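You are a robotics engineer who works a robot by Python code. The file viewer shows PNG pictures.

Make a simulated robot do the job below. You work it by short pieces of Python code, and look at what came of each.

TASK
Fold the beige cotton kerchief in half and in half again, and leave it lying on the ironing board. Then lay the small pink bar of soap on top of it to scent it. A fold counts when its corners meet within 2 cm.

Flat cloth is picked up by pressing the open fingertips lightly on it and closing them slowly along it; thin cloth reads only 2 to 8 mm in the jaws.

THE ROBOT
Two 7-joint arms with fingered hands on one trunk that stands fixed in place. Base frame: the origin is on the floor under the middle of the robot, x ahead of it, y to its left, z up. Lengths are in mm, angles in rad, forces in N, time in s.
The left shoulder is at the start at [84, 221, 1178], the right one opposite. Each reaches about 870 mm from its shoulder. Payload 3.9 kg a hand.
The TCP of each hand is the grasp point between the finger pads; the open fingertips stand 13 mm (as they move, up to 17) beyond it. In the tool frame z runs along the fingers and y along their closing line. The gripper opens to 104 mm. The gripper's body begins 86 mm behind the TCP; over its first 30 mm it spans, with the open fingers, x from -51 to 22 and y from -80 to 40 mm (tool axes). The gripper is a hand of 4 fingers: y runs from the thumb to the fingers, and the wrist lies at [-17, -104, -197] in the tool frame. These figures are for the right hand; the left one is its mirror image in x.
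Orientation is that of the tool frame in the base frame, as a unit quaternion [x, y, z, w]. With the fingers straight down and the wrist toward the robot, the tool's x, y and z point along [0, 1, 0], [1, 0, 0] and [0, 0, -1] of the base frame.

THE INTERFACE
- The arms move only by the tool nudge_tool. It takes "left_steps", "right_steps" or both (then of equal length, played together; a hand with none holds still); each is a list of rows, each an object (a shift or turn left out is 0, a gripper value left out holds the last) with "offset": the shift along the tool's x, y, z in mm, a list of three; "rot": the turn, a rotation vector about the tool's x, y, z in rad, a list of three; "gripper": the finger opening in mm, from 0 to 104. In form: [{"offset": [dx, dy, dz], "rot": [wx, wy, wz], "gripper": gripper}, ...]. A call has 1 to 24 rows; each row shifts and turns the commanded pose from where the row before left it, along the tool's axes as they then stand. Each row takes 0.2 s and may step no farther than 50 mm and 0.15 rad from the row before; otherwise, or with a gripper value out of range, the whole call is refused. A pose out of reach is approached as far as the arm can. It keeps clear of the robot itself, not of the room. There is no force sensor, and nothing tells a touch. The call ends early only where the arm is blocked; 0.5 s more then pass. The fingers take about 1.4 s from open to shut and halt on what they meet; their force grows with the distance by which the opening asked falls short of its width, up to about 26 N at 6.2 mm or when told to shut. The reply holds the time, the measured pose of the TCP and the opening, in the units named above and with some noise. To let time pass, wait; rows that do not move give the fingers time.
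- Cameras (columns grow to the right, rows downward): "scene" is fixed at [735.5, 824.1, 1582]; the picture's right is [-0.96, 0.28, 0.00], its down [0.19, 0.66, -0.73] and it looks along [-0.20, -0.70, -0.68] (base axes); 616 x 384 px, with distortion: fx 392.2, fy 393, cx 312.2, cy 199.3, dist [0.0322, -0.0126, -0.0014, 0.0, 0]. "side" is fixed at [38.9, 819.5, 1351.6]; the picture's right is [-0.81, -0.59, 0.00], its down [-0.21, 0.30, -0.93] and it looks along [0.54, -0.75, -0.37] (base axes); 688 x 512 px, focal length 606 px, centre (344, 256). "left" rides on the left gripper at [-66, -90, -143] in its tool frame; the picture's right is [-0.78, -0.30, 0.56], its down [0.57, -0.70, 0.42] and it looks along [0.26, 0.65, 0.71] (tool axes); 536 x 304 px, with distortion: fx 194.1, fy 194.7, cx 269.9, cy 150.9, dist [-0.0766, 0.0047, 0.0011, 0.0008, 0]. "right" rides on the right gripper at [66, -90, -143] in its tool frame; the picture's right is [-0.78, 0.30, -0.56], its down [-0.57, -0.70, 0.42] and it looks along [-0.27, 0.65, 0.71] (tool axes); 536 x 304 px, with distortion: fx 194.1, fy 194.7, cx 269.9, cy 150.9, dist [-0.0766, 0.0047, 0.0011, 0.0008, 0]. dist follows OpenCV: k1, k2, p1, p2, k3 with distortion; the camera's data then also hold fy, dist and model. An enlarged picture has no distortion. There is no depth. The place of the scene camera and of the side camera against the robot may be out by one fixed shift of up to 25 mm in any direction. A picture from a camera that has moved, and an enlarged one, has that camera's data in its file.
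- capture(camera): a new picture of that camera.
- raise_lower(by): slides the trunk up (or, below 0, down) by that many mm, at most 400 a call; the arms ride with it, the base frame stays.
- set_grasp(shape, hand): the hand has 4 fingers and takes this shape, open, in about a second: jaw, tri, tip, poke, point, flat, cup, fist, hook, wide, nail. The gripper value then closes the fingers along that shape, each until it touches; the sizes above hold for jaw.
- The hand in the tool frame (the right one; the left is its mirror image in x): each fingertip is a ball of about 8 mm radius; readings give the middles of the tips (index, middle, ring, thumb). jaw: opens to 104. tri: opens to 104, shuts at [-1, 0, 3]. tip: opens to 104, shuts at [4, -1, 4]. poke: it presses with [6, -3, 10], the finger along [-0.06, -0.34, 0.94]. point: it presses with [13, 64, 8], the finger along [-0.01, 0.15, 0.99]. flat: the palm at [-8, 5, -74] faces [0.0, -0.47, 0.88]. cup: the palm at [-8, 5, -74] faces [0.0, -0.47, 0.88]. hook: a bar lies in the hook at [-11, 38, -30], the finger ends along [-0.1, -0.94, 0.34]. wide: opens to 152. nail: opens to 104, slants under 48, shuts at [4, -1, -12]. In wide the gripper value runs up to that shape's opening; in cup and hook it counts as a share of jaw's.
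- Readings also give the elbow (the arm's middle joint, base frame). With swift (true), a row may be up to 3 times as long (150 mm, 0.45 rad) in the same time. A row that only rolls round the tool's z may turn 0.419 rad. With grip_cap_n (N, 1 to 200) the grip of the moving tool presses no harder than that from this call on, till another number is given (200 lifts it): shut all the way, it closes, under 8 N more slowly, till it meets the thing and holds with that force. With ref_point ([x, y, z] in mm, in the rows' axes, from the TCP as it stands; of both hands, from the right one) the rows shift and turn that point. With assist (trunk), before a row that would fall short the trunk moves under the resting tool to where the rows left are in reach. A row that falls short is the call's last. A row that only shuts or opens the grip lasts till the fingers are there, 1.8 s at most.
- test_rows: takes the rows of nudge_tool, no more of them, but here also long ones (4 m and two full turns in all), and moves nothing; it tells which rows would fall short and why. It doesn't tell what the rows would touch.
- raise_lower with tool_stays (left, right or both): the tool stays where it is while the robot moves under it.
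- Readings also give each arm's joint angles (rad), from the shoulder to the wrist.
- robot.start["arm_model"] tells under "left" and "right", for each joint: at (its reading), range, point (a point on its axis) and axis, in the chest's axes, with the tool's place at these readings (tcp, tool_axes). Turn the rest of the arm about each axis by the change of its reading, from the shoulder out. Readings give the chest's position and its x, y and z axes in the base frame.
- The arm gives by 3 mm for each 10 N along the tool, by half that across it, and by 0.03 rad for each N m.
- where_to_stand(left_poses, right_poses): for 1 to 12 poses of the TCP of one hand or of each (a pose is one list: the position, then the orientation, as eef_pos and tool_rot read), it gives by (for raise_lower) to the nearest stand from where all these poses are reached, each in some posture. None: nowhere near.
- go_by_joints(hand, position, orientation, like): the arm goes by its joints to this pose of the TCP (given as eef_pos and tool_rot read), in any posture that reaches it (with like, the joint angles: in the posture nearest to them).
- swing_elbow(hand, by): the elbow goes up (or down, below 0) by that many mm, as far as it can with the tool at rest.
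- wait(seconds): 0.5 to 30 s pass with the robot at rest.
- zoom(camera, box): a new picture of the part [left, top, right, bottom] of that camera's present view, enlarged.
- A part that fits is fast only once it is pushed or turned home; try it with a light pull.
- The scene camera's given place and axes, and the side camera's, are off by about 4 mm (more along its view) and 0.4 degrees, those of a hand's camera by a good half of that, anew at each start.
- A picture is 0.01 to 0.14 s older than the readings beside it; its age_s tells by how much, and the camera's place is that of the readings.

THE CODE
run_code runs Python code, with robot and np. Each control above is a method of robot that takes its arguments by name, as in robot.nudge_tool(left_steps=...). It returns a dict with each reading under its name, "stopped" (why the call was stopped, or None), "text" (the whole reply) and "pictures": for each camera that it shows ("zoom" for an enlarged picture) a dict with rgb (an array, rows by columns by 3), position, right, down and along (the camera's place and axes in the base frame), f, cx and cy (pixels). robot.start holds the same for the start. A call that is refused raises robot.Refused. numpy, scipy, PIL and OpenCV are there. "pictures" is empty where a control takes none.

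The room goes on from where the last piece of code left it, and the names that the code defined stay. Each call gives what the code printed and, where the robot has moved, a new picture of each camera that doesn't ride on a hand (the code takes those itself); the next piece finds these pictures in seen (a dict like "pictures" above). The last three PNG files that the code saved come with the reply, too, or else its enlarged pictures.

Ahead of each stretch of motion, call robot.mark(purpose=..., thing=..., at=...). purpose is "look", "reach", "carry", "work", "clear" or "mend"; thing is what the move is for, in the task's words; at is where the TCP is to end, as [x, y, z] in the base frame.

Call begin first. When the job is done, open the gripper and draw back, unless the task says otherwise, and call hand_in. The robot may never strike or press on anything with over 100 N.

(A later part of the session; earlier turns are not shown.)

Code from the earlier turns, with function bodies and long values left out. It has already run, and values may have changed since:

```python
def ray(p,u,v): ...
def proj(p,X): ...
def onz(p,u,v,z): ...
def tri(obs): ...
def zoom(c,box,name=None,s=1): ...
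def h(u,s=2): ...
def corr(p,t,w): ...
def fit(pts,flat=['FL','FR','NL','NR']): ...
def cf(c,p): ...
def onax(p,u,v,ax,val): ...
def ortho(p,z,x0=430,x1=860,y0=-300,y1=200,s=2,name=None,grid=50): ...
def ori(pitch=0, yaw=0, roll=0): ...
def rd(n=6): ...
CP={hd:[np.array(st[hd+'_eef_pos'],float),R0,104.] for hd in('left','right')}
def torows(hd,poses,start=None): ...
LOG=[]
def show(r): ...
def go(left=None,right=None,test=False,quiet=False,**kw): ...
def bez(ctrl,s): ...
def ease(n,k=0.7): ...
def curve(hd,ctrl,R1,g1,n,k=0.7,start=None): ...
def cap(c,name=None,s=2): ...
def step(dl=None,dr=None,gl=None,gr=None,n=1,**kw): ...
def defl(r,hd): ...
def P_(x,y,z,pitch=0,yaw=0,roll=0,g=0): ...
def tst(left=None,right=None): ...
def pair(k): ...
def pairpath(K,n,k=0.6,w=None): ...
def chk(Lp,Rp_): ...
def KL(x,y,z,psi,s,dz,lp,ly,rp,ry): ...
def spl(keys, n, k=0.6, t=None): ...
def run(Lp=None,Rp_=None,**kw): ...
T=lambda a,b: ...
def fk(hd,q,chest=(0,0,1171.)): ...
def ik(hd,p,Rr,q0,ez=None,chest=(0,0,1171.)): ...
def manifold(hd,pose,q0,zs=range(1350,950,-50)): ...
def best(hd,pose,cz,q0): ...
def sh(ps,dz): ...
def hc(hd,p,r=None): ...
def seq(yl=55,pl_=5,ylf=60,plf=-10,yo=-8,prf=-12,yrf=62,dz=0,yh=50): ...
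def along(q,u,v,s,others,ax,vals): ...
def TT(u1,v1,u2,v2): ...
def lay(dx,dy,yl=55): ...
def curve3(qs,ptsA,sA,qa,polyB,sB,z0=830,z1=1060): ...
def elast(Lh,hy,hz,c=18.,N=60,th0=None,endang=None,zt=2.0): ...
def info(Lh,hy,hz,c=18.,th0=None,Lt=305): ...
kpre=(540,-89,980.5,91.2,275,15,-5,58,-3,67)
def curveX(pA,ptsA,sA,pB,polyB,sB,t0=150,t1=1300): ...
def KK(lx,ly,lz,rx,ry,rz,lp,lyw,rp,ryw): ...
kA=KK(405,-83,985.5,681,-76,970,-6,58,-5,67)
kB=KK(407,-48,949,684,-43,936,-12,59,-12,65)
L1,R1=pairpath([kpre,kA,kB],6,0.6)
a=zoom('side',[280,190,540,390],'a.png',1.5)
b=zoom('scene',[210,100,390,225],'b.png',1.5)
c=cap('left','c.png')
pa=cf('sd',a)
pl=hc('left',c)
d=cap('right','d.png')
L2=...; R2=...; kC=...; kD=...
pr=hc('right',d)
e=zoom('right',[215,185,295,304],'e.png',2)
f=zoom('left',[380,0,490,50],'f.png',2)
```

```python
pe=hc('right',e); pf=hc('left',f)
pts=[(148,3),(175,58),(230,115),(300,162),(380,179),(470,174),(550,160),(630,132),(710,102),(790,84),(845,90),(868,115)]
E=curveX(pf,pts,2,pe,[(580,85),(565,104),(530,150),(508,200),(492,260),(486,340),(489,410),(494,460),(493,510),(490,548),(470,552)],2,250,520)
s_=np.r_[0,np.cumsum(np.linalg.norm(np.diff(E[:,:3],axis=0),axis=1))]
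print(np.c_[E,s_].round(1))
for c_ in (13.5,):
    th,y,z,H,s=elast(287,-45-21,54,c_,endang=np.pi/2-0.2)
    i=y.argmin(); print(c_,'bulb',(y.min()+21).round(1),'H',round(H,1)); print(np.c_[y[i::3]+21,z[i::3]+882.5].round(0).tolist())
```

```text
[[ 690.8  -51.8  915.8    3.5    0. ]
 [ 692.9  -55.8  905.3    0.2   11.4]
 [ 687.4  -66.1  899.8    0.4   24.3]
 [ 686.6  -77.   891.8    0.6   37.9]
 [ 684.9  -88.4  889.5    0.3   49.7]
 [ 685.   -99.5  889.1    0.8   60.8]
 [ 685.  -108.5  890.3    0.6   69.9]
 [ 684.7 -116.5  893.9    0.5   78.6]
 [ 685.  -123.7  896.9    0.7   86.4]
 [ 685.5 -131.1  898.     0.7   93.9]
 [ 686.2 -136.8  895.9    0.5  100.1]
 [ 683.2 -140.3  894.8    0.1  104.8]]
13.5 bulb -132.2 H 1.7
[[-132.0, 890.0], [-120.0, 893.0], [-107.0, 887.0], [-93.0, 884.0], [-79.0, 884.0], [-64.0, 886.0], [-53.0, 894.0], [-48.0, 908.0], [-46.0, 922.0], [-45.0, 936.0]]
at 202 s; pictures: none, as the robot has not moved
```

```python
robot.mark(purpose='work',thing='beige cotton kerchief',at=[408,-28,946])
kB2=KK(408,-28,946,685,-23,934,-15,59,-14,63)
L1,R1=pairpath([kB,kB2],4,0.6)
r=run(L1,R1)
a=zoom('side',[280,190,540,390],'a.png',1.5); b=zoom('scene',[210,100,390,225],'b.png',1.5); c=cap('left','c.png'); d=cap('right')
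```

```text
left p [408.3 -41.7 945.9] err [  0.3 -13.7  -0.1] rot err mrad [ 22.69 -14.56  -1.06] gap 0.3 elbow [370.5, 219.4, 1349.1]
   tips [[-7.6, 8.8, 4.0], [11.1, 4.4, 2.7], [29.0, 1.8, -0.5], [1.1, -2.8, 1.8]] tipz [939.97 942.24 945.94 944.8 ] j [1.82, 0.48, -1.84, 2.09, 1.49, -1.37, 2.97]
right p [685.9 -38.7 936.1] err [  0.9 -15.7   2.1] rot err mrad [20.6  -7.51 20.51] gap 0.0 elbow [377.3, -231.5, 1270.7]
   tips [[6.8, 3.5, 5.3], [-11.8, 3.6, 4.9], [-29.0, 1.2, 0.6], [-2.5, -4.2, 2.1]] tipz [930.17 930.5  935.18 934.97] j [1.6, 0.43, -2.23, 0.7, -0.3, 0.82, 2.1]
t 203.4 stopped stopped in row 4 (right hand): the arm was blocked; the commanded pose is now the measured one chest [0.3, -1.3, 1256.0]
time_s: 203.4
left_eef_pos: [408.3, -41.7, 945.9]
left_tool_rot: [0.266, 0.957, -0.113, -0.031]
left_finger_gap: 0.3
left_shape: jaw
left_fingertips: [[-7.6, 8.8, 4.0], [11.1, 4.4, 2.7], [29.0, 1.8, -0.5], [1.1, -2.8, 1.8]]
left_joint angles: [1.822, 0.48, -1.841, 2.094, 1.494, -1.372, 2.971]
left_elbow: [370.5, 219.4, 1349.1]
right_eef_pos: [685.9, -38.7, 936.1]
right_tool_rot: [0.222, 0.969, -0.108, -0.026]
right_finger_gap: 0.0
right_shape: jaw
right_fingertips: [[6.8, 3.5, 5.3], [-11.8, 3.6, 4.9], [-29.0, 1.2, 0.6], [-2.5, -4.2, 2.1]]
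right_joint angles: [1.597, 0.429, -2.227, 0.695, -0.304, 0.822, 2.096]
right_elbow: [377.3, -231.5, 1270.7]
left joints allow a turn about the tool's z of: [6.283, 0.0]
right joints allow a turn about the tool's z of: [0.524, -0.175]
trunk travel left (down, up): [-709.0, 231.0]
chest position: [0.3, -1.3, 1256.0]
chest axes: [[1.0, 0.0, -0.0002], [0.0, 1.0, 0.0008], [0.0002, -0.0008, 1.0]]
stopped in row 4 (right hand): the arm was blocked; the commanded pose is now the measured one
at 205 s; pictures: scene, side, a.png, b.png, c.png
```

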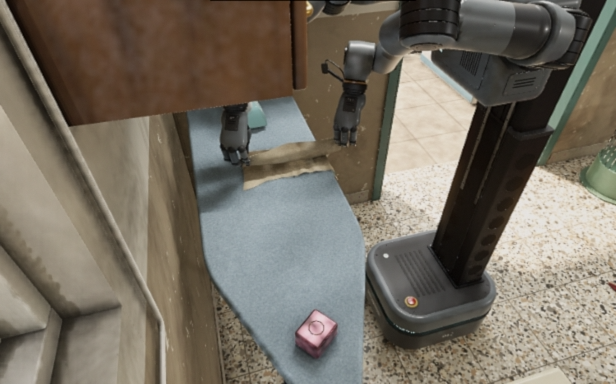

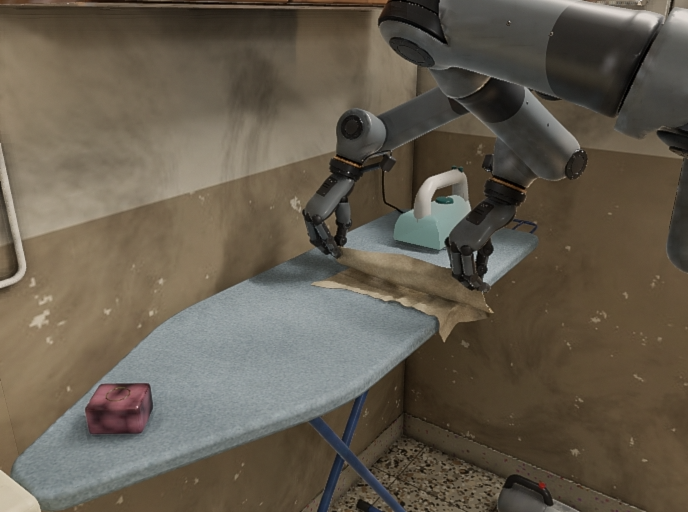

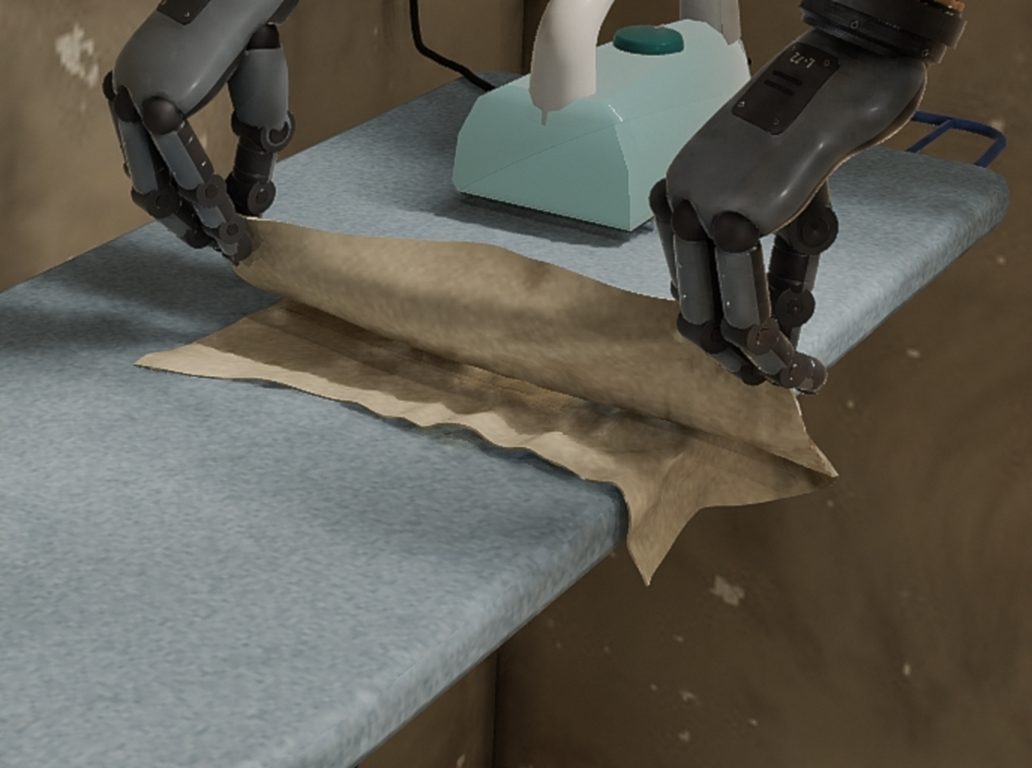

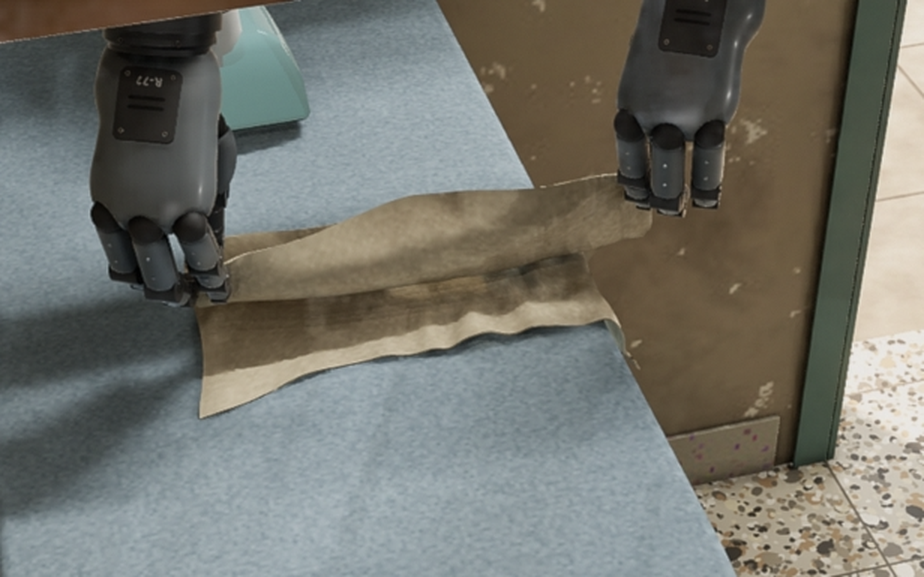

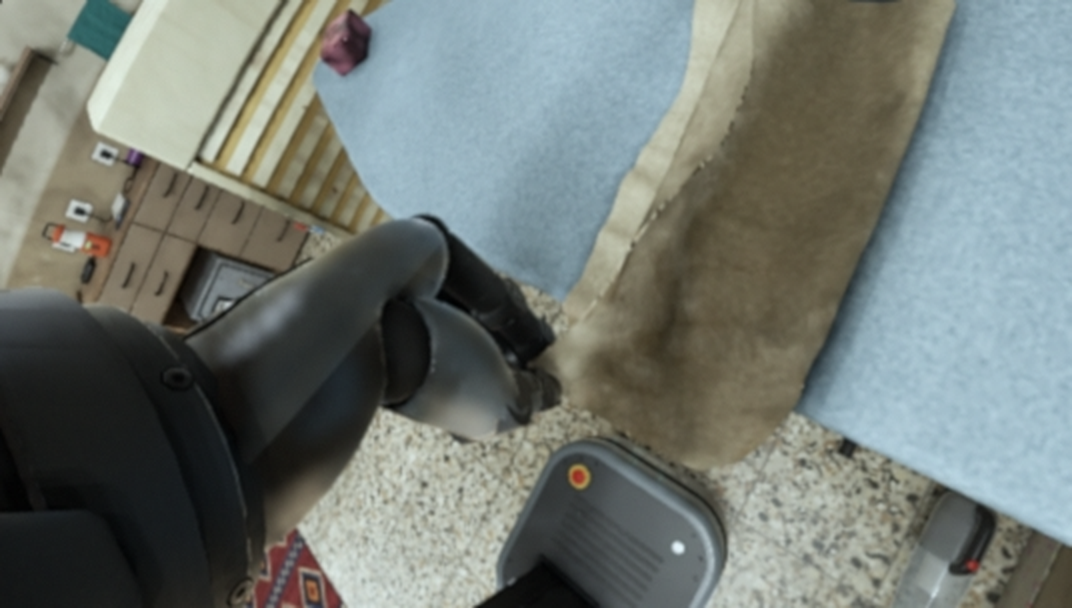

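```python
am=robot.start['arm_model']
for hd in ('right','left'):
    print(hd,[j['range'] for j in am[hd]['joints']] if 'joints' in am[hd] else am[hd])
print(CP)
for l in LOG[-2:]: print(l['text'])
e=zoom('side',[320,0,688,280],'e.png',1.5); f=zoom('scene',[280,0,616,210],'f.png',1.5); g=cap('right','g.png')
```

```text
right {'at': [1.19381, 0.69115, -0.47822, 1.80083, 0.84247, -1.91445, 0.87162], 'range': [[-1.15192, 2.96706], [-0.40143, 2.56563], [-2.56563, 2.56563], [0.03491, 2.51327], [-2.86234, 2.86234], [-2.00713, 2.00713], [-3.00197, 3.00197]], 'point': [[69.8, -153.6, 0.1], [88.9, -219.3, 12.5], [163.4, -259.6, -6.0], [352.0, -334.9, -31.0], [410.9, -265.5, 36.0], [513.7, -138.2, 211.3], [546.8, -138.2, 167.4]], 'axis': [[-0.0001, -0.9554, 0.2954], [-0.368, -0.2747, -0.8883], [0.8596, -0.4648, -0.2124], [-0.1454, -0.6209, 0.7703], [0.281, 0.7206, 0.6339], [0.6112, -0.6436, 0.4607], [0.6019, 0.0001, -0.7985]], 'slides': [False, False, False, False, False, False, False], 'tcp': [618.2, -121.3, 14.8], 'tool_axes': [[0.0, 1.0, 0.0001], [1.0, 0.0, 0.0002], [0.0002, 0.0001, -1.0]]}
left {'at': [0.7566, 1.30795, 0.2447, 2.02545, 1.40813, -2.00434, 0.59795], 'range': [[-1.15192, 2.96706], [-0.40143, 2.56563], [-2.56563, 2.56563], [0.03491, 2.51327], [-2.86234, 2.86234], [-2.00713, 2.00713], [-3.00197, 3.00197]], 'point': [[69.8, 153.4, 0.1], [83.9, 221.3, 5.5], [115.7, 301.3, -5.0], [206.6, 484.6, -5.1], [261.6, 452.1, 88.2], [369.6, 384.6, 291.4], [402.7, 384.6, 247.5]], 'axis': [[0.0001, -0.9553, -0.2956], [0.7271, -0.2029, 0.6559], [-0.3663, -0.9226, 0.1206], [0.7395, -0.3673, -0.564], [-0.3465, 0.5106, -0.7869], [-0.4497, -0.8266, -0.3384], [-0.6016, 0.0002, 0.7988]], 'slides': [False, False, False, False, False, False, False], 'tcp': [474.0, 367.7, 94.8], 'tool_axes':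 [[0.0, 1.0, -0.0003], [1.0, 0.0, -0.0003], [-0.0003, -0.0003, -1.0]]}
{'left': [array([408., -28., 946.]), Rotation.from_matrix(array([[-0.86,  0.5 , -0.13],
                            [ 0.52,  0.83, -0.22],
                            [ 0.  , -0.26, -0.97]])), 0], 'right': [array([685., -23., 934.]), Rotation.from_matrix(array([[-0.89,  0.44, -0.11],
                            [ 0.45,  0.86, -0.22],
                            [-0.  , -0.24, -0.97]])), 0]}
time_s: 191.6
left_eef_pos: [406.1, -47.9, 947.9]
left_tool_rot: [0.265, 0.958, -0.103, -0.028]
left_finger_gap: 0.3
left_shape: jaw
left_fingertips: [[-7.6, 8.8, 4.0], [11.1, 4.4, 2.7], [29.0, 1.8, -0.5], [1.1, -2.8, 1.8]]
left_joint angles: [1.806, 0.438, -1.827, 2.061, 1.491, -1.408, 2.985]
left_elbow: [372.8, 209.7, 1347.4]
right_eef_pos: [684.2, -44.5, 939.8]
right_tool_rot: [0.216, 0.97, -0.104, -0.023]
right_finger_gap: 0.0
right_shape: jaw
right_fingertips: [[6.8, 3.5, 5.3], [-10.3, 3.6, 4.3], [-29.0, 1.2, 0.6], [-2.5, -4.2, 2.1]]
right_joint angles: [1.6, 0.454, -2.238, 0.731, -0.279, 0.801, 2.059]
right_elbow: [379.6, -240.1, 1279.7]
left joints allow a turn about the tool's z of: [6.283, 0.0]
right joints allow a turn about the tool's z of: [0.524, -0.175]
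trunk travel left (down, up): [-711.0, 229.0]
chest position: [-0.1, -0.3, 1262.4]
chest axes: [[1.0, 0.0, -0.0003], [0.0, 1.0, -0.0002], [0.0003, 0.0002, 1.0]]
time_s: 203.4
left_eef_pos: [408.3, -41.7, 945.9]
left_tool_rot: [0.266, 0.957, -0.113, -0.031]
left_finger_gap: 0.3
left_shape: jaw
left_fingertips: [[-7.6, 8.8, 4.0], [11.1, 4.4, 2.7], [29.0, 1.8, -0.5], [1.1, -2.8, 1.8]]
left_joint angles: [1.822, 0.48, -1.841, 2.094, 1.494, -1.372, 2.971]
left_elbow: [370.5, 219.4, 1349.1]
right_eef_pos: [685.9, -38.7, 936.1]
right_tool_rot: [0.222, 0.969, -0.108, -0.026]
right_finger_gap: 0.0
right_shape: jaw
right_fingertips: [[6.8, 3.5, 5.3], [-11.8, 3.6, 4.9], [-29.0, 1.2, 0.6], [-2.5, -4.2, 2.1]]
right_joint angles: [1.597, 0.429, -2.227, 0.695, -0.304, 0.822, 2.096]
right_elbow: [377.3, -231.5, 1270.7]
left joints allow a turn about the tool's z of: [6.283, 0.0]
right joints allow a turn about the tool's z of: [0.524, -0.175]
trunk travel left (down, up): [-709.0, 231.0]
chest position: [0.3, -1.3, 1256.0]
chest axes: [[1.0, 0.0, -0.0002], [0.0, 1.0, 0.0008], [0.0002, -0.0008, 1.0]]
stopped in row 4 (right hand): the arm was blocked; the commanded pose is now the measured one
at 210 s; pictures: e.png, f.png, g.png
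```

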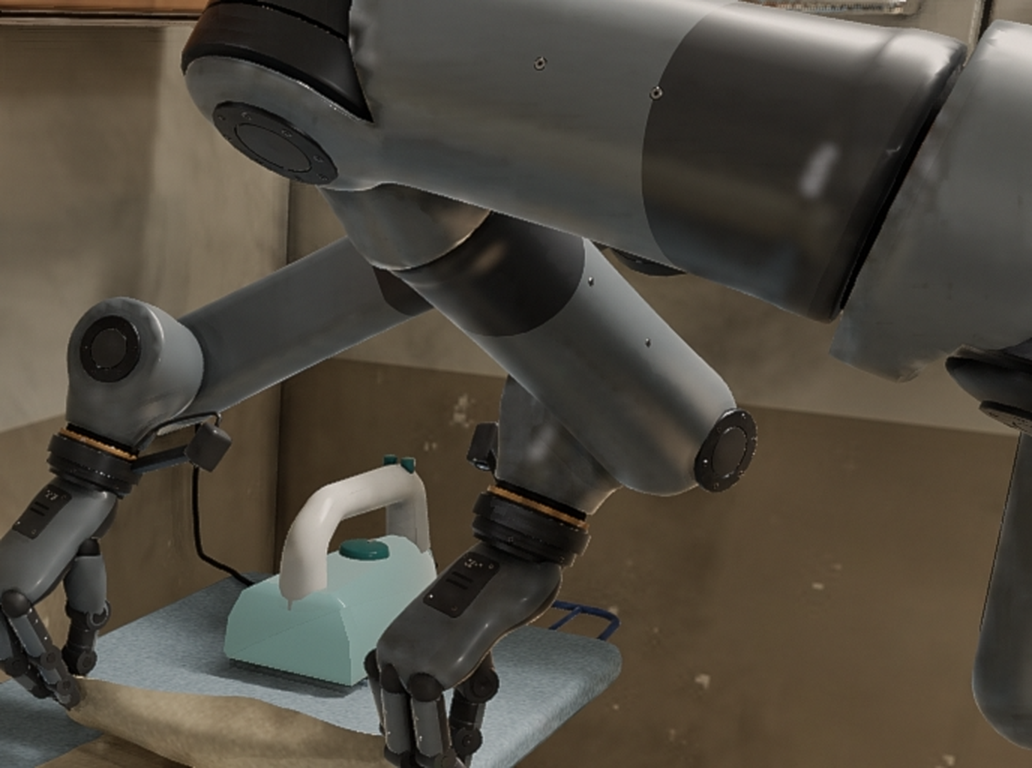

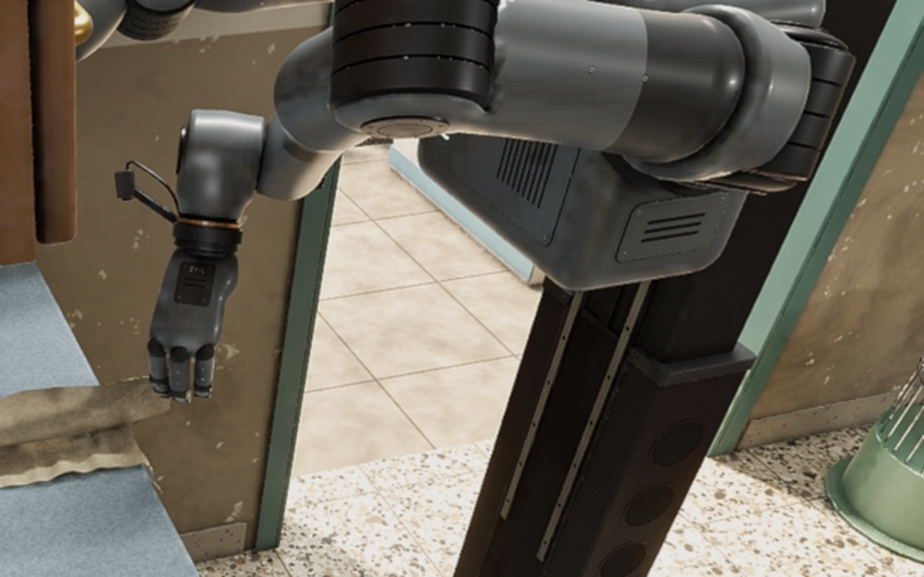

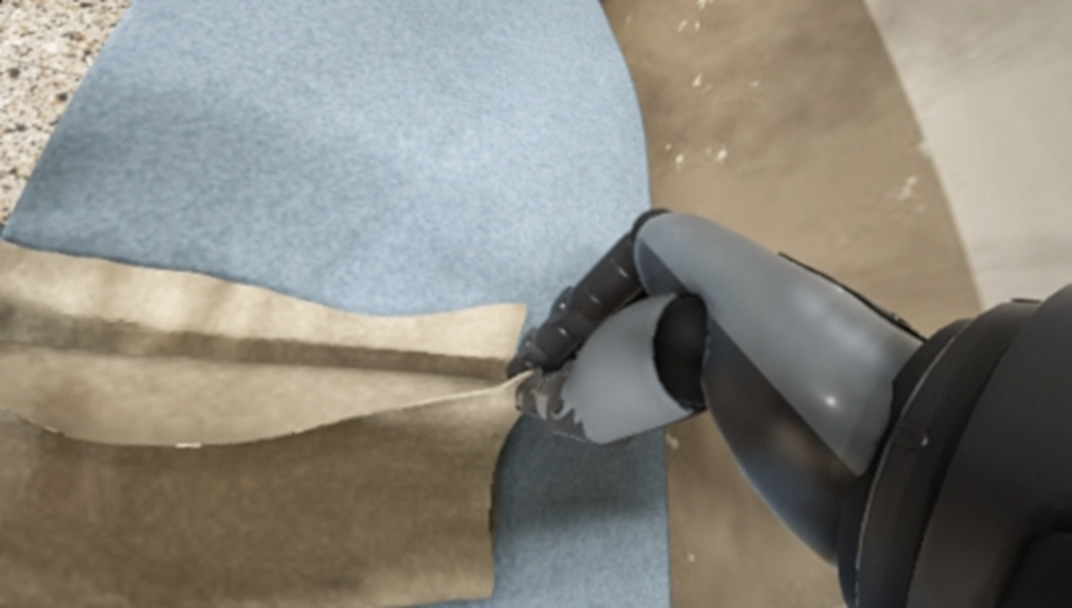

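```python
from scipy.spatial.transform import Rotation as Rot
def links(hd,q,chest):
    m=am[hd];P=np.array(m['point'],float);A=np.array(m['axis'],float);dq=np.array(q)-np.array(m['at'])
    T_=np.array(m['tcp'],float)
    P=np.vstack([P,T_])
    for i in range(7):
        Ri=Rot.from_rotvec(A[i]/np.linalg.norm(A[i])*dq[i])
        P[i+1:]=Ri.apply(P[i+1:]-P[i])+P[i]
        if i<6: A[i+1:]=Ri.apply(A[i+1:])
    return P+np.array(chest),A
rr=LOG[-1]
for hd in ('right','left'):
    P,A=links(hd,rr[hd+'_joint angles'],rr['chest position']); print(hd); print(np.c_[P[:7],A].round(2)); print(P[7],rr[hd+'_eef_pos'])
for hd in ('right','left'):
    CP[hd]=[np.array(rr[hd+'_eef_pos'],float),Rot.from_quat(rr[hd+'_tool_rot']),0]
def pyr(R):
    M=R.as_matrix();yaw=np.degrees(np.arctan2(-M[0,0],M[1,0]));p=np.degrees(np.arcsin(M[2,1]));return p,yaw,np.degrees(np.arcsin(M[2,0]))
print(pyr(CP['left'][1]),pyr(CP['right'][1]))
e=zoom('side',[330,90,420,190],'e.png',1.5)
```

```text
right
[[  70.1  -154.9  1256.1    -0.     -0.96    0.3 ]
 [  90.63 -218.21 1276.24    0.03   -0.3    -0.96]
 [ 176.59 -228.2  1281.61    0.99   -0.12    0.06]
 [ 380.78 -234.43 1270.17    0.06    0.81    0.58]
 [ 488.24 -219.5  1238.48    0.84    0.28   -0.47]
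 [ 675.54  -97.97 1151.     -0.11    0.93    0.35]
 [ 685.26  -77.69 1100.84    0.18    0.37   -0.91]]
[685.36 -38.18 936.19] [685.9, -38.7, 936.1]
left
[[  70.1   152.1  1256.1     0.     -0.96   -0.3 ]
 [  89.97  214.08 1280.64   -0.25   -0.29    0.93]
 [ 172.62  222.59 1305.49   -0.95   -0.1    -0.29]
 [ 372.45  217.52 1349.13    0.19    0.53   -0.83]
 [ 370.7   122.58 1287.73    0.27    0.78    0.56]
 [ 364.14  -80.97 1161.11   -0.92    0.37   -0.07]
 [ 375.48  -62.35 1110.64   -0.21   -0.34    0.92]]
[407.34 -42.57 945.47] [408.3, -41.7, 945.9]
(np.float64(-13.455851434637523), np.float64(58.93853545735083), np.float64(-0.04479029939246338)) (np.float64(-12.751259740907258), np.float64(64.17661865059134), np.float64(0.1394910545054404))
at 214 s; pictures: e.png
```

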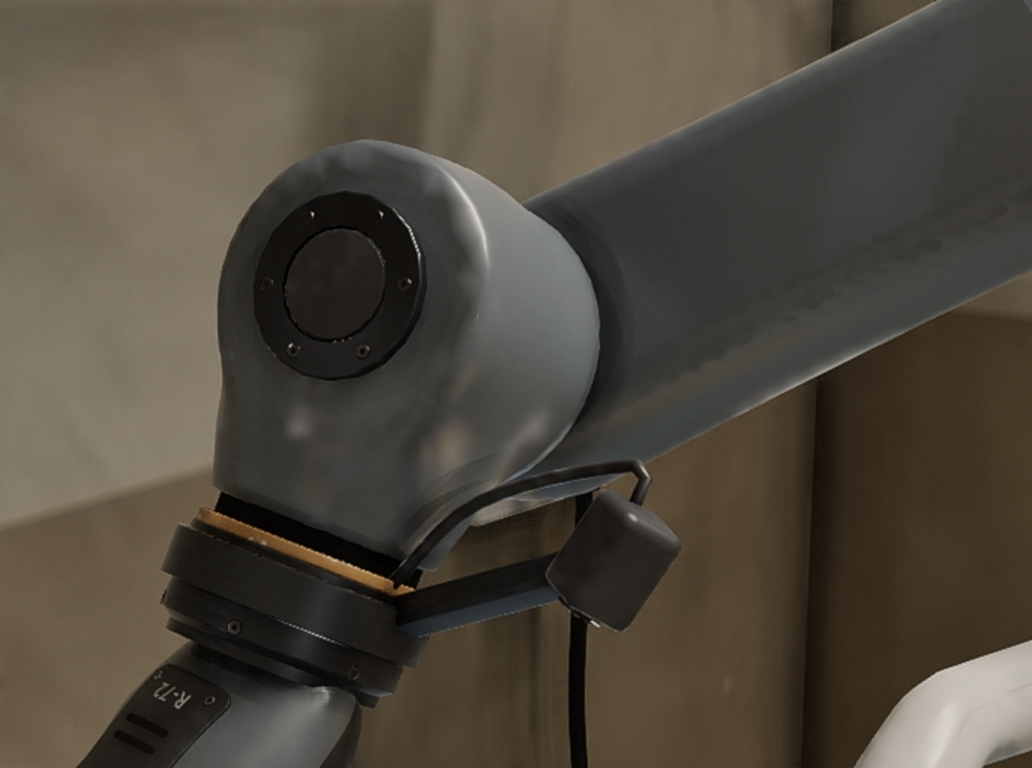

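```python
pl=hc('left',c)
for u,v in [(950,20),(925,100),(890,195),(850,285),(815,365)]:
    print((u,v),onz(pl,h(u),h(v),888).round(1))
robot.mark(purpose='work',thing='beige cotton kerchief',at=[408,-27,945])
kNow=KK(*CP['left'][0],*CP['right'][0],-13.5,58.9,-12.8,64.2)
kB2=KK(408.5,-27,945,685.5,-22,934,-14,59,-12,58)
L1,R1=pairpath([kNow,kB2],3,0.4)
r=run(L1,R1)
a=zoom('side',[280,190,540,390],'a.png',1.5); b=zoom('scene',[210,100,390,225],'b.png',1.5); c=cap('left','c.png'); d=cap('right')
```

```text
(950, 20) [ 680.7 -138.4  888. ]
(925, 100) [ 625.  -138.9  888. ]
(890, 195) [ 566.8 -139.1  888. ]
(850, 285) [ 515.7 -138.   888. ]
(815, 365) [ 472.8 -138.4  888. ]
left p [408.  -26.1 944. ] err [-0.5  0.9 -1. ] rot err mrad [-3.91 -2.08  0.7 ] gap 0.3 elbow [371.0, 235.3, 1351.6]
   tips [[-7.6, 8.8, 4.0], [11.1, 4.4, 2.7], [29.0, 1.8, -0.5], [1.1, -2.8, 1.8]] tipz [938.   940.27 943.94 942.93] j [1.82, 0.54, -1.86, 2.14, 1.47, -1.36, 2.97]
right p [686.4 -18.4 934.7] err [0.9 3.6 0.7] rot err mrad [-1.75 -1.59 -3.93] gap 0.0 elbow [382.3, -227.4, 1274.8]
   tips [[6.8, 3.5, 5.3], [-11.8, 3.6, 4.9], [-29.0, 1.2, 0.6], [-2.5, -4.2, 2.1]] tipz [928.77 929.18 933.93 933.53] j [1.61, 0.42, -2.21, 0.73, -0.37, 0.75, 2.26]
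t 214.7 stopped None chest [0.0, -1.2, 1254.5]
at 216 s; pictures: scene, side, a.png, b.png, c.png
```

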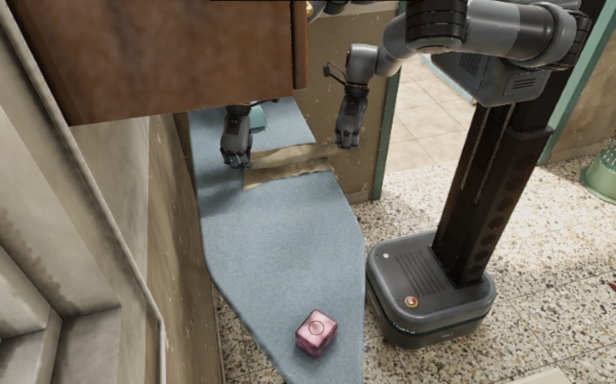

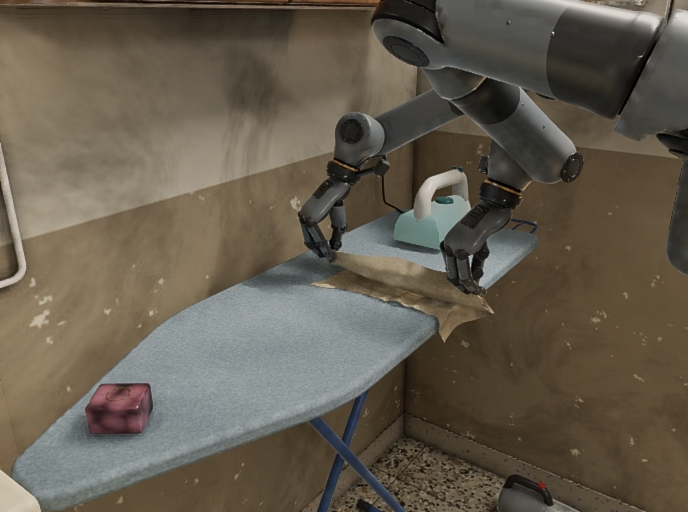

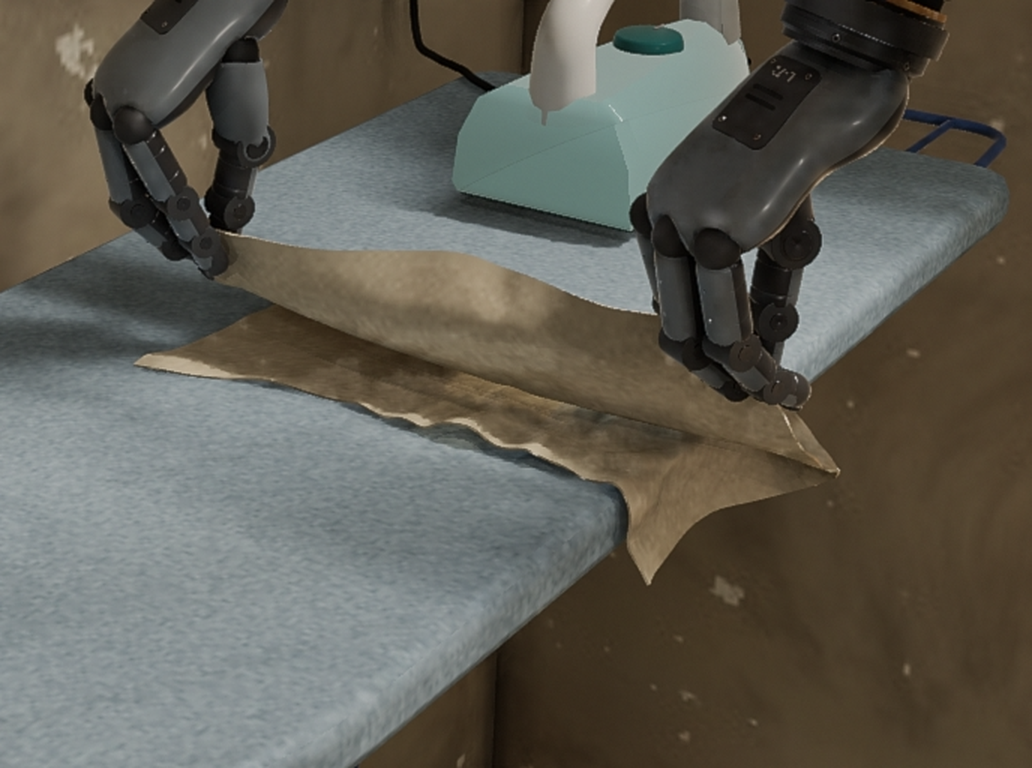

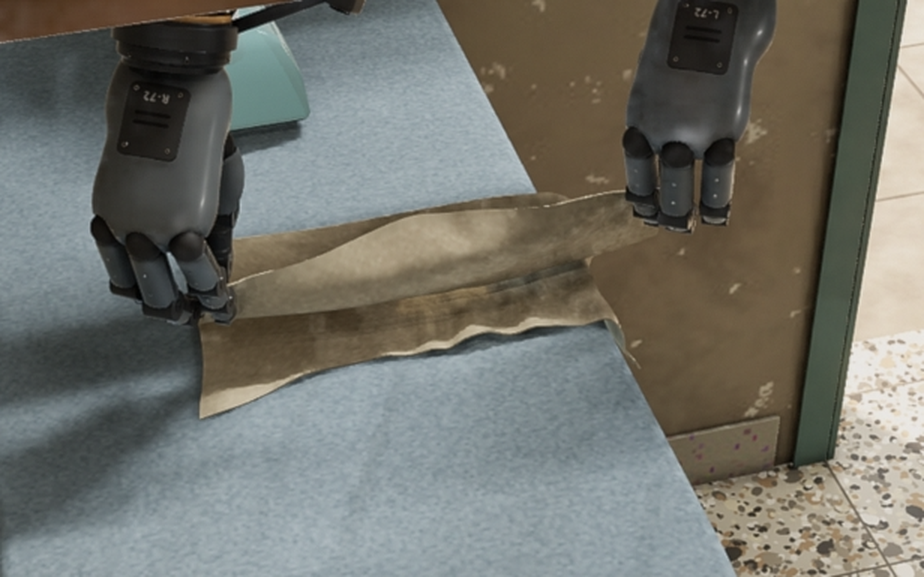

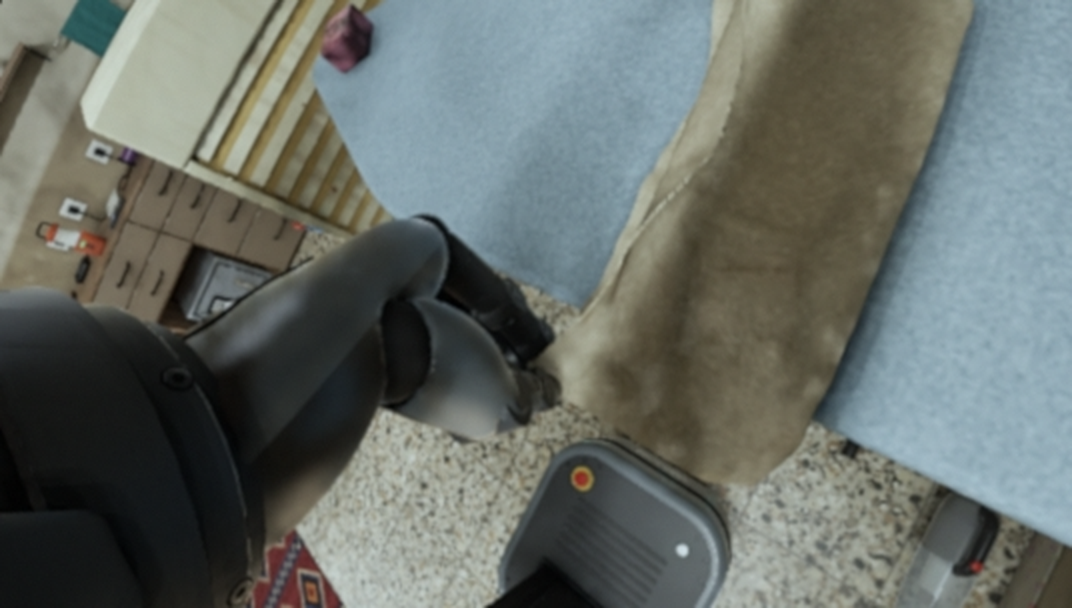

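```python
pa=cf('sd',a); ps=cf('sc',b); pl=hc('left',c); pr=hc('right',d)
print('far corner',TT(135,364,200,418))
for u,v in [(972,12),(945,100),(915,180),(885,250),(857,320),(830,385),(815,415)]:
    print((u,v),onz(pl,h(u),h(v),888).round(1))
print('near fold end', tri([(pl,h(750),h(485)),(pa,h(840,1.5),h(473,1.5))]))
e=zoom('right',[215,185,295,304],'e.png',2); f=zoom('left',[380,0,500,50],'f.png',2); g=cap('right','g.png')
```

```text
far corner (array([704.3 ,  21.35, 882.69]), [0.5, 0.5])
(972, 12) [ 689.1 -131.6  888. ]
(945, 100) [ 627.7 -131.7  888. ]
(915, 180) [ 578.4 -131.   888. ]
(885, 250) [ 538.4 -130.   888. ]
(857, 320) [ 500.8 -130.7  888. ]
(830, 385) [ 467.1 -131.6  888. ]
(815, 415) [ 451.3 -131.3  888. ]
near fold end (array([ 401.87, -123.04,  853.71]), [1.1, 1.1])
at 221 s; pictures: e.png, f.png, g.png
```

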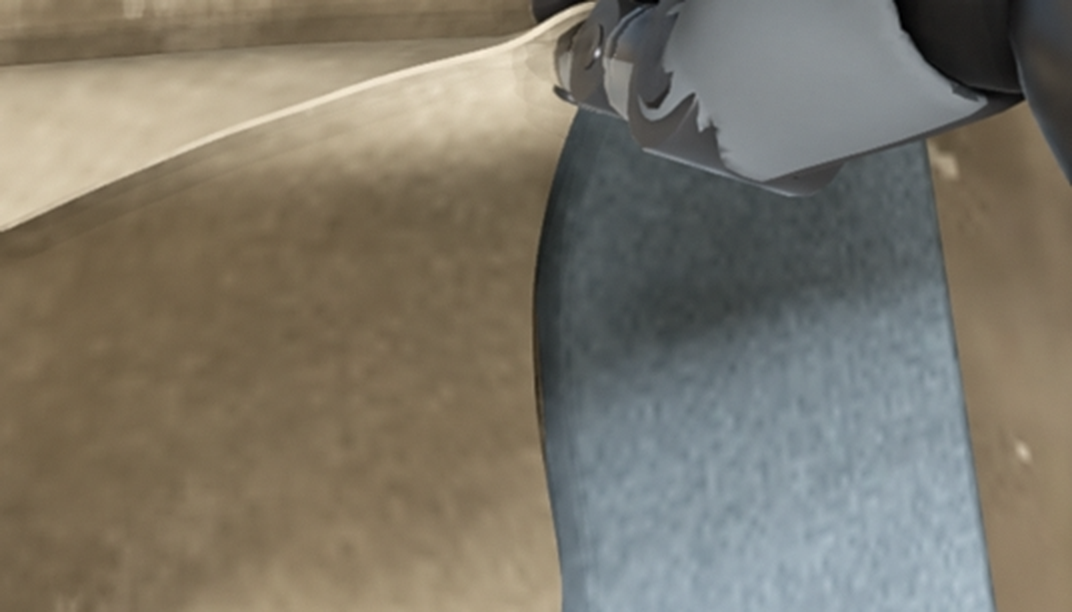

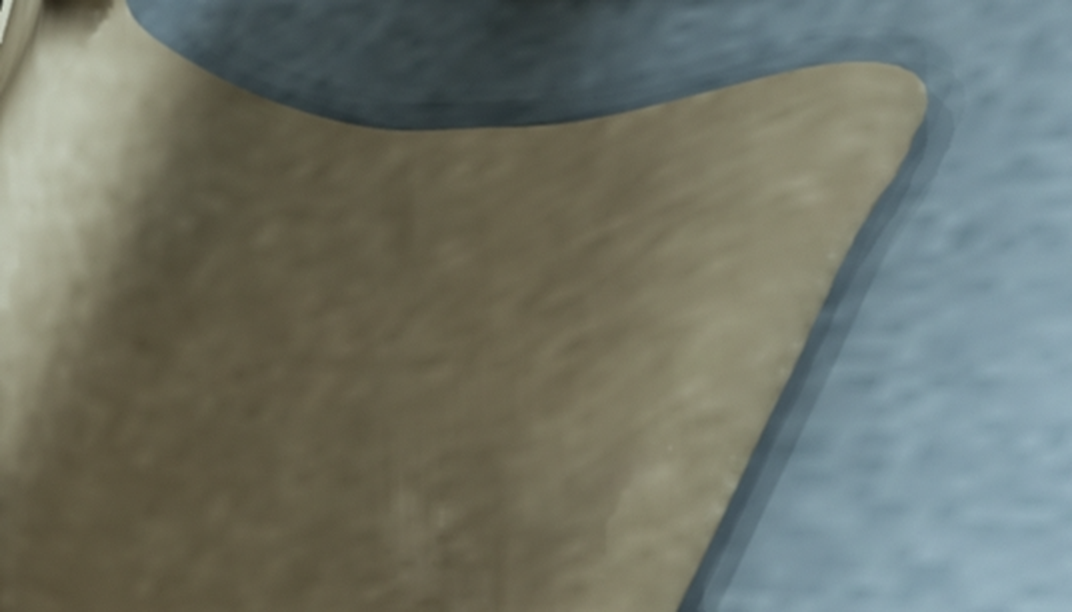

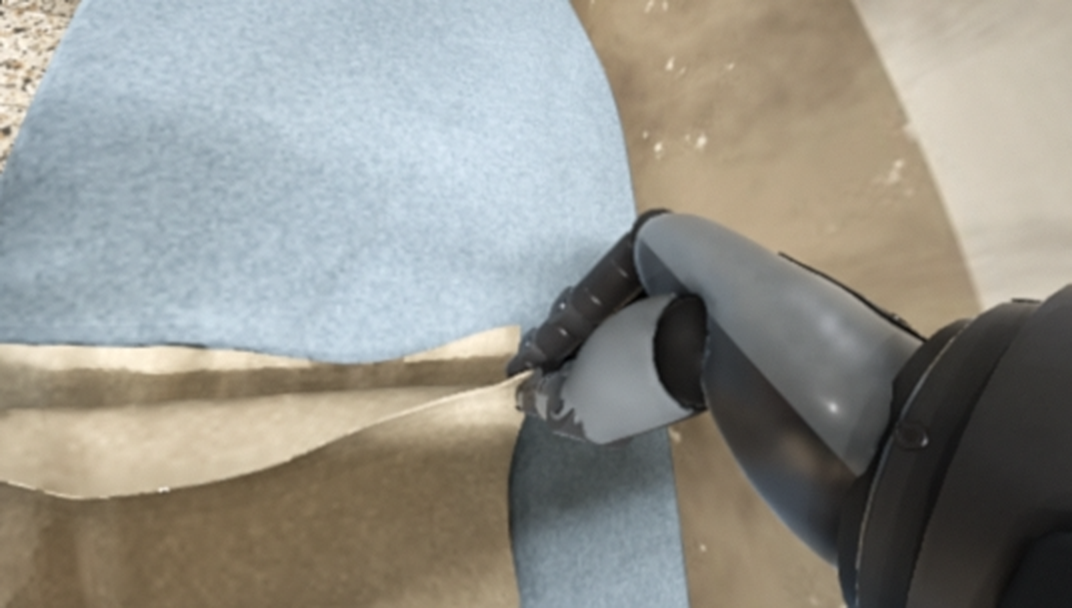

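```python
robot.mark(purpose='work',thing='beige cotton kerchief',at=[410,0,893])
kC=KK(409,-11,920,686,-15,917,-18,59,-14,57)
kD=KK(410,0,893,686.5,-11,900,-22,59,-16,56)
L1,R1=pairpath([kB2,kC,kD],4,0.4)
r=run(L1,R1)
a=zoom('side',[280,200,540,400],'a.png',1.5); b=zoom('scene',[210,110,390,235],'b.png',1.5); c=cap('left','c.png'); d=cap('right')
```

```text
left p [409.7   0.7 891.9] err [-0.3  0.7 -1.1] rot err mrad [ 1.93 -6.9  -0.32] gap 0.3 elbow [373.7, 275.6, 1317.4]
   tips [[-7.6, 8.8, 4.0], [11.1, 4.4, 2.7], [29.0, 1.8, -0.5], [1.1, -2.1, 2.2]] tipz [884.97 887.71 891.56 890.63] j [1.69, 0.64, -1.96, 2.15, 1.31, -1.18, 2.92]
right p [686.7  -9.8 901.1] err [0.2 1.2 1.1] rot err mrad [0.4  0.67 0.91] gap 0.0 elbow [373.2, -192.3, 1224.7]
   tips [[6.8, 3.5, 5.3], [-11.8, 3.6, 4.9], [-29.0, 1.2, 0.6], [-2.5, -4.2, 2.1]] tipz [895.05 895.39 900.17 900.24] j [1.5, 0.26, -2.21, 0.45, -0.41, 0.87, 2.31]
t 222.5 stopped None chest [-0.0, -0.3, 1254.3]
at 224 s; pictures: scene, side, a.png, b.png, c.png
```

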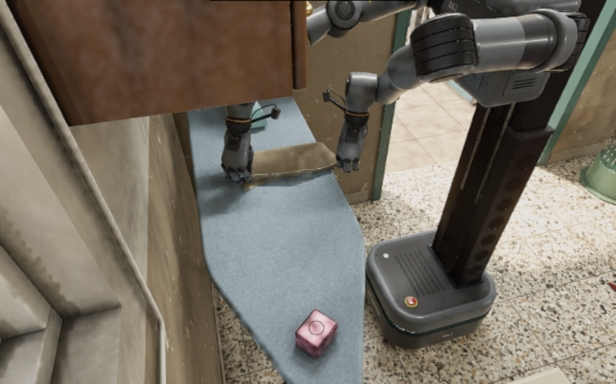

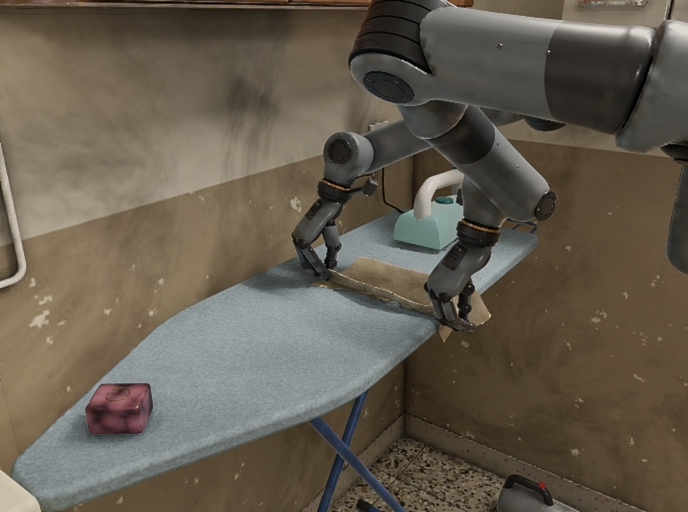

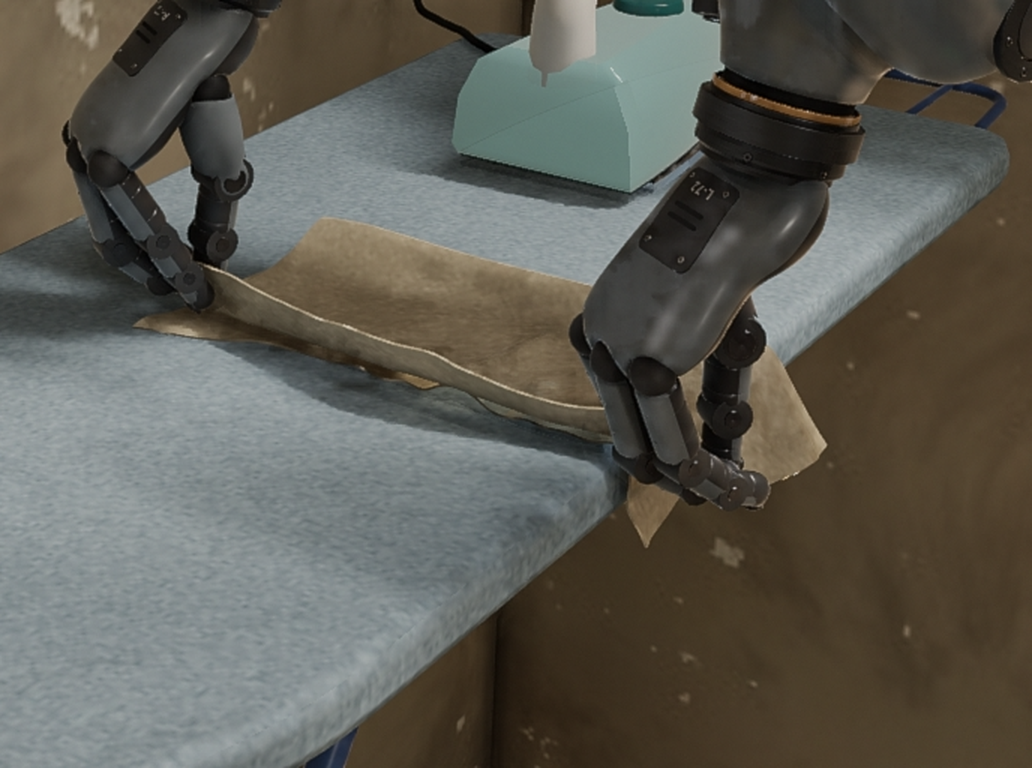

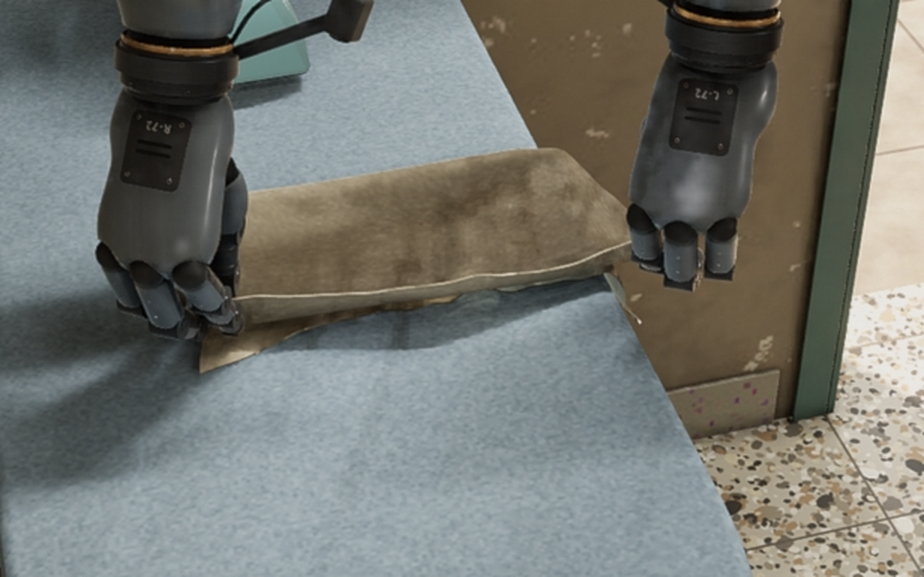

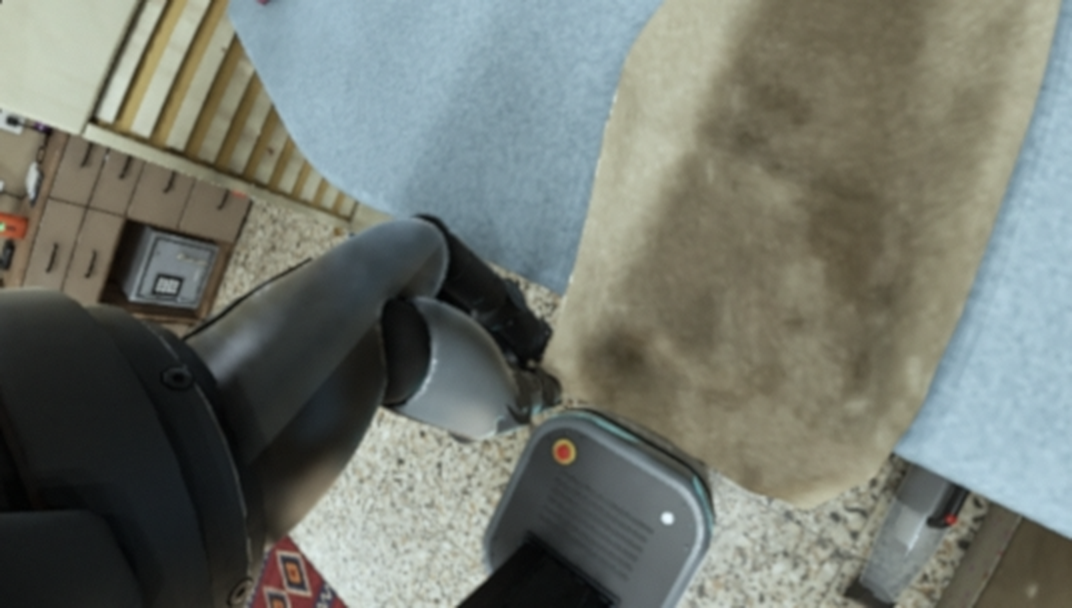

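```python
pa=cf('sd',a); ps=cf('sc',b); pl=hc('left',c); pr=hc('right',d)
print('far corner',TT(135,324,200,372),'near',TT(647,547,640,323))
for u,v in [(1058,15),(1030,130),(1000,210),(965,305),(930,385),(900,442)]:
    print((u,v),onz(pl,h(u),h(v),888).round(1))
print('near fold end', tri([(pl,h(805),h(506)),(pa,h(827,1.5),h(446,1.5))]))
e=zoom('right',[225,150,305,235],'e.png',2); f=zoom('side',[300,250,360,300],'f.png',1.5); g=zoom('scene',[228,160,278,195],'g.png',1.5)
```

```text
far corner (array([704.38,  21.6 , 883.23]), [0.9, 0.9]) near (array([431.71,  10.59, 845.75]), [0.3, 0.3])
(1058, 15) [ 631.1 -129.9  888. ]
(1030, 130) [ 577.4 -130.9  888. ]
(1000, 210) [ 543.2 -129.8  888. ]
(965, 305) [ 505.6 -130.3  888. ]
(930, 385) [ 474.4 -130.4  888. ]
(900, 442) [ 451.6 -129.7  888. ]
near fold end (array([ 406.96, -124.92,  845.58]), [0.2, 0.2])
at 229 s; pictures: e.png, f.png, g.png
```

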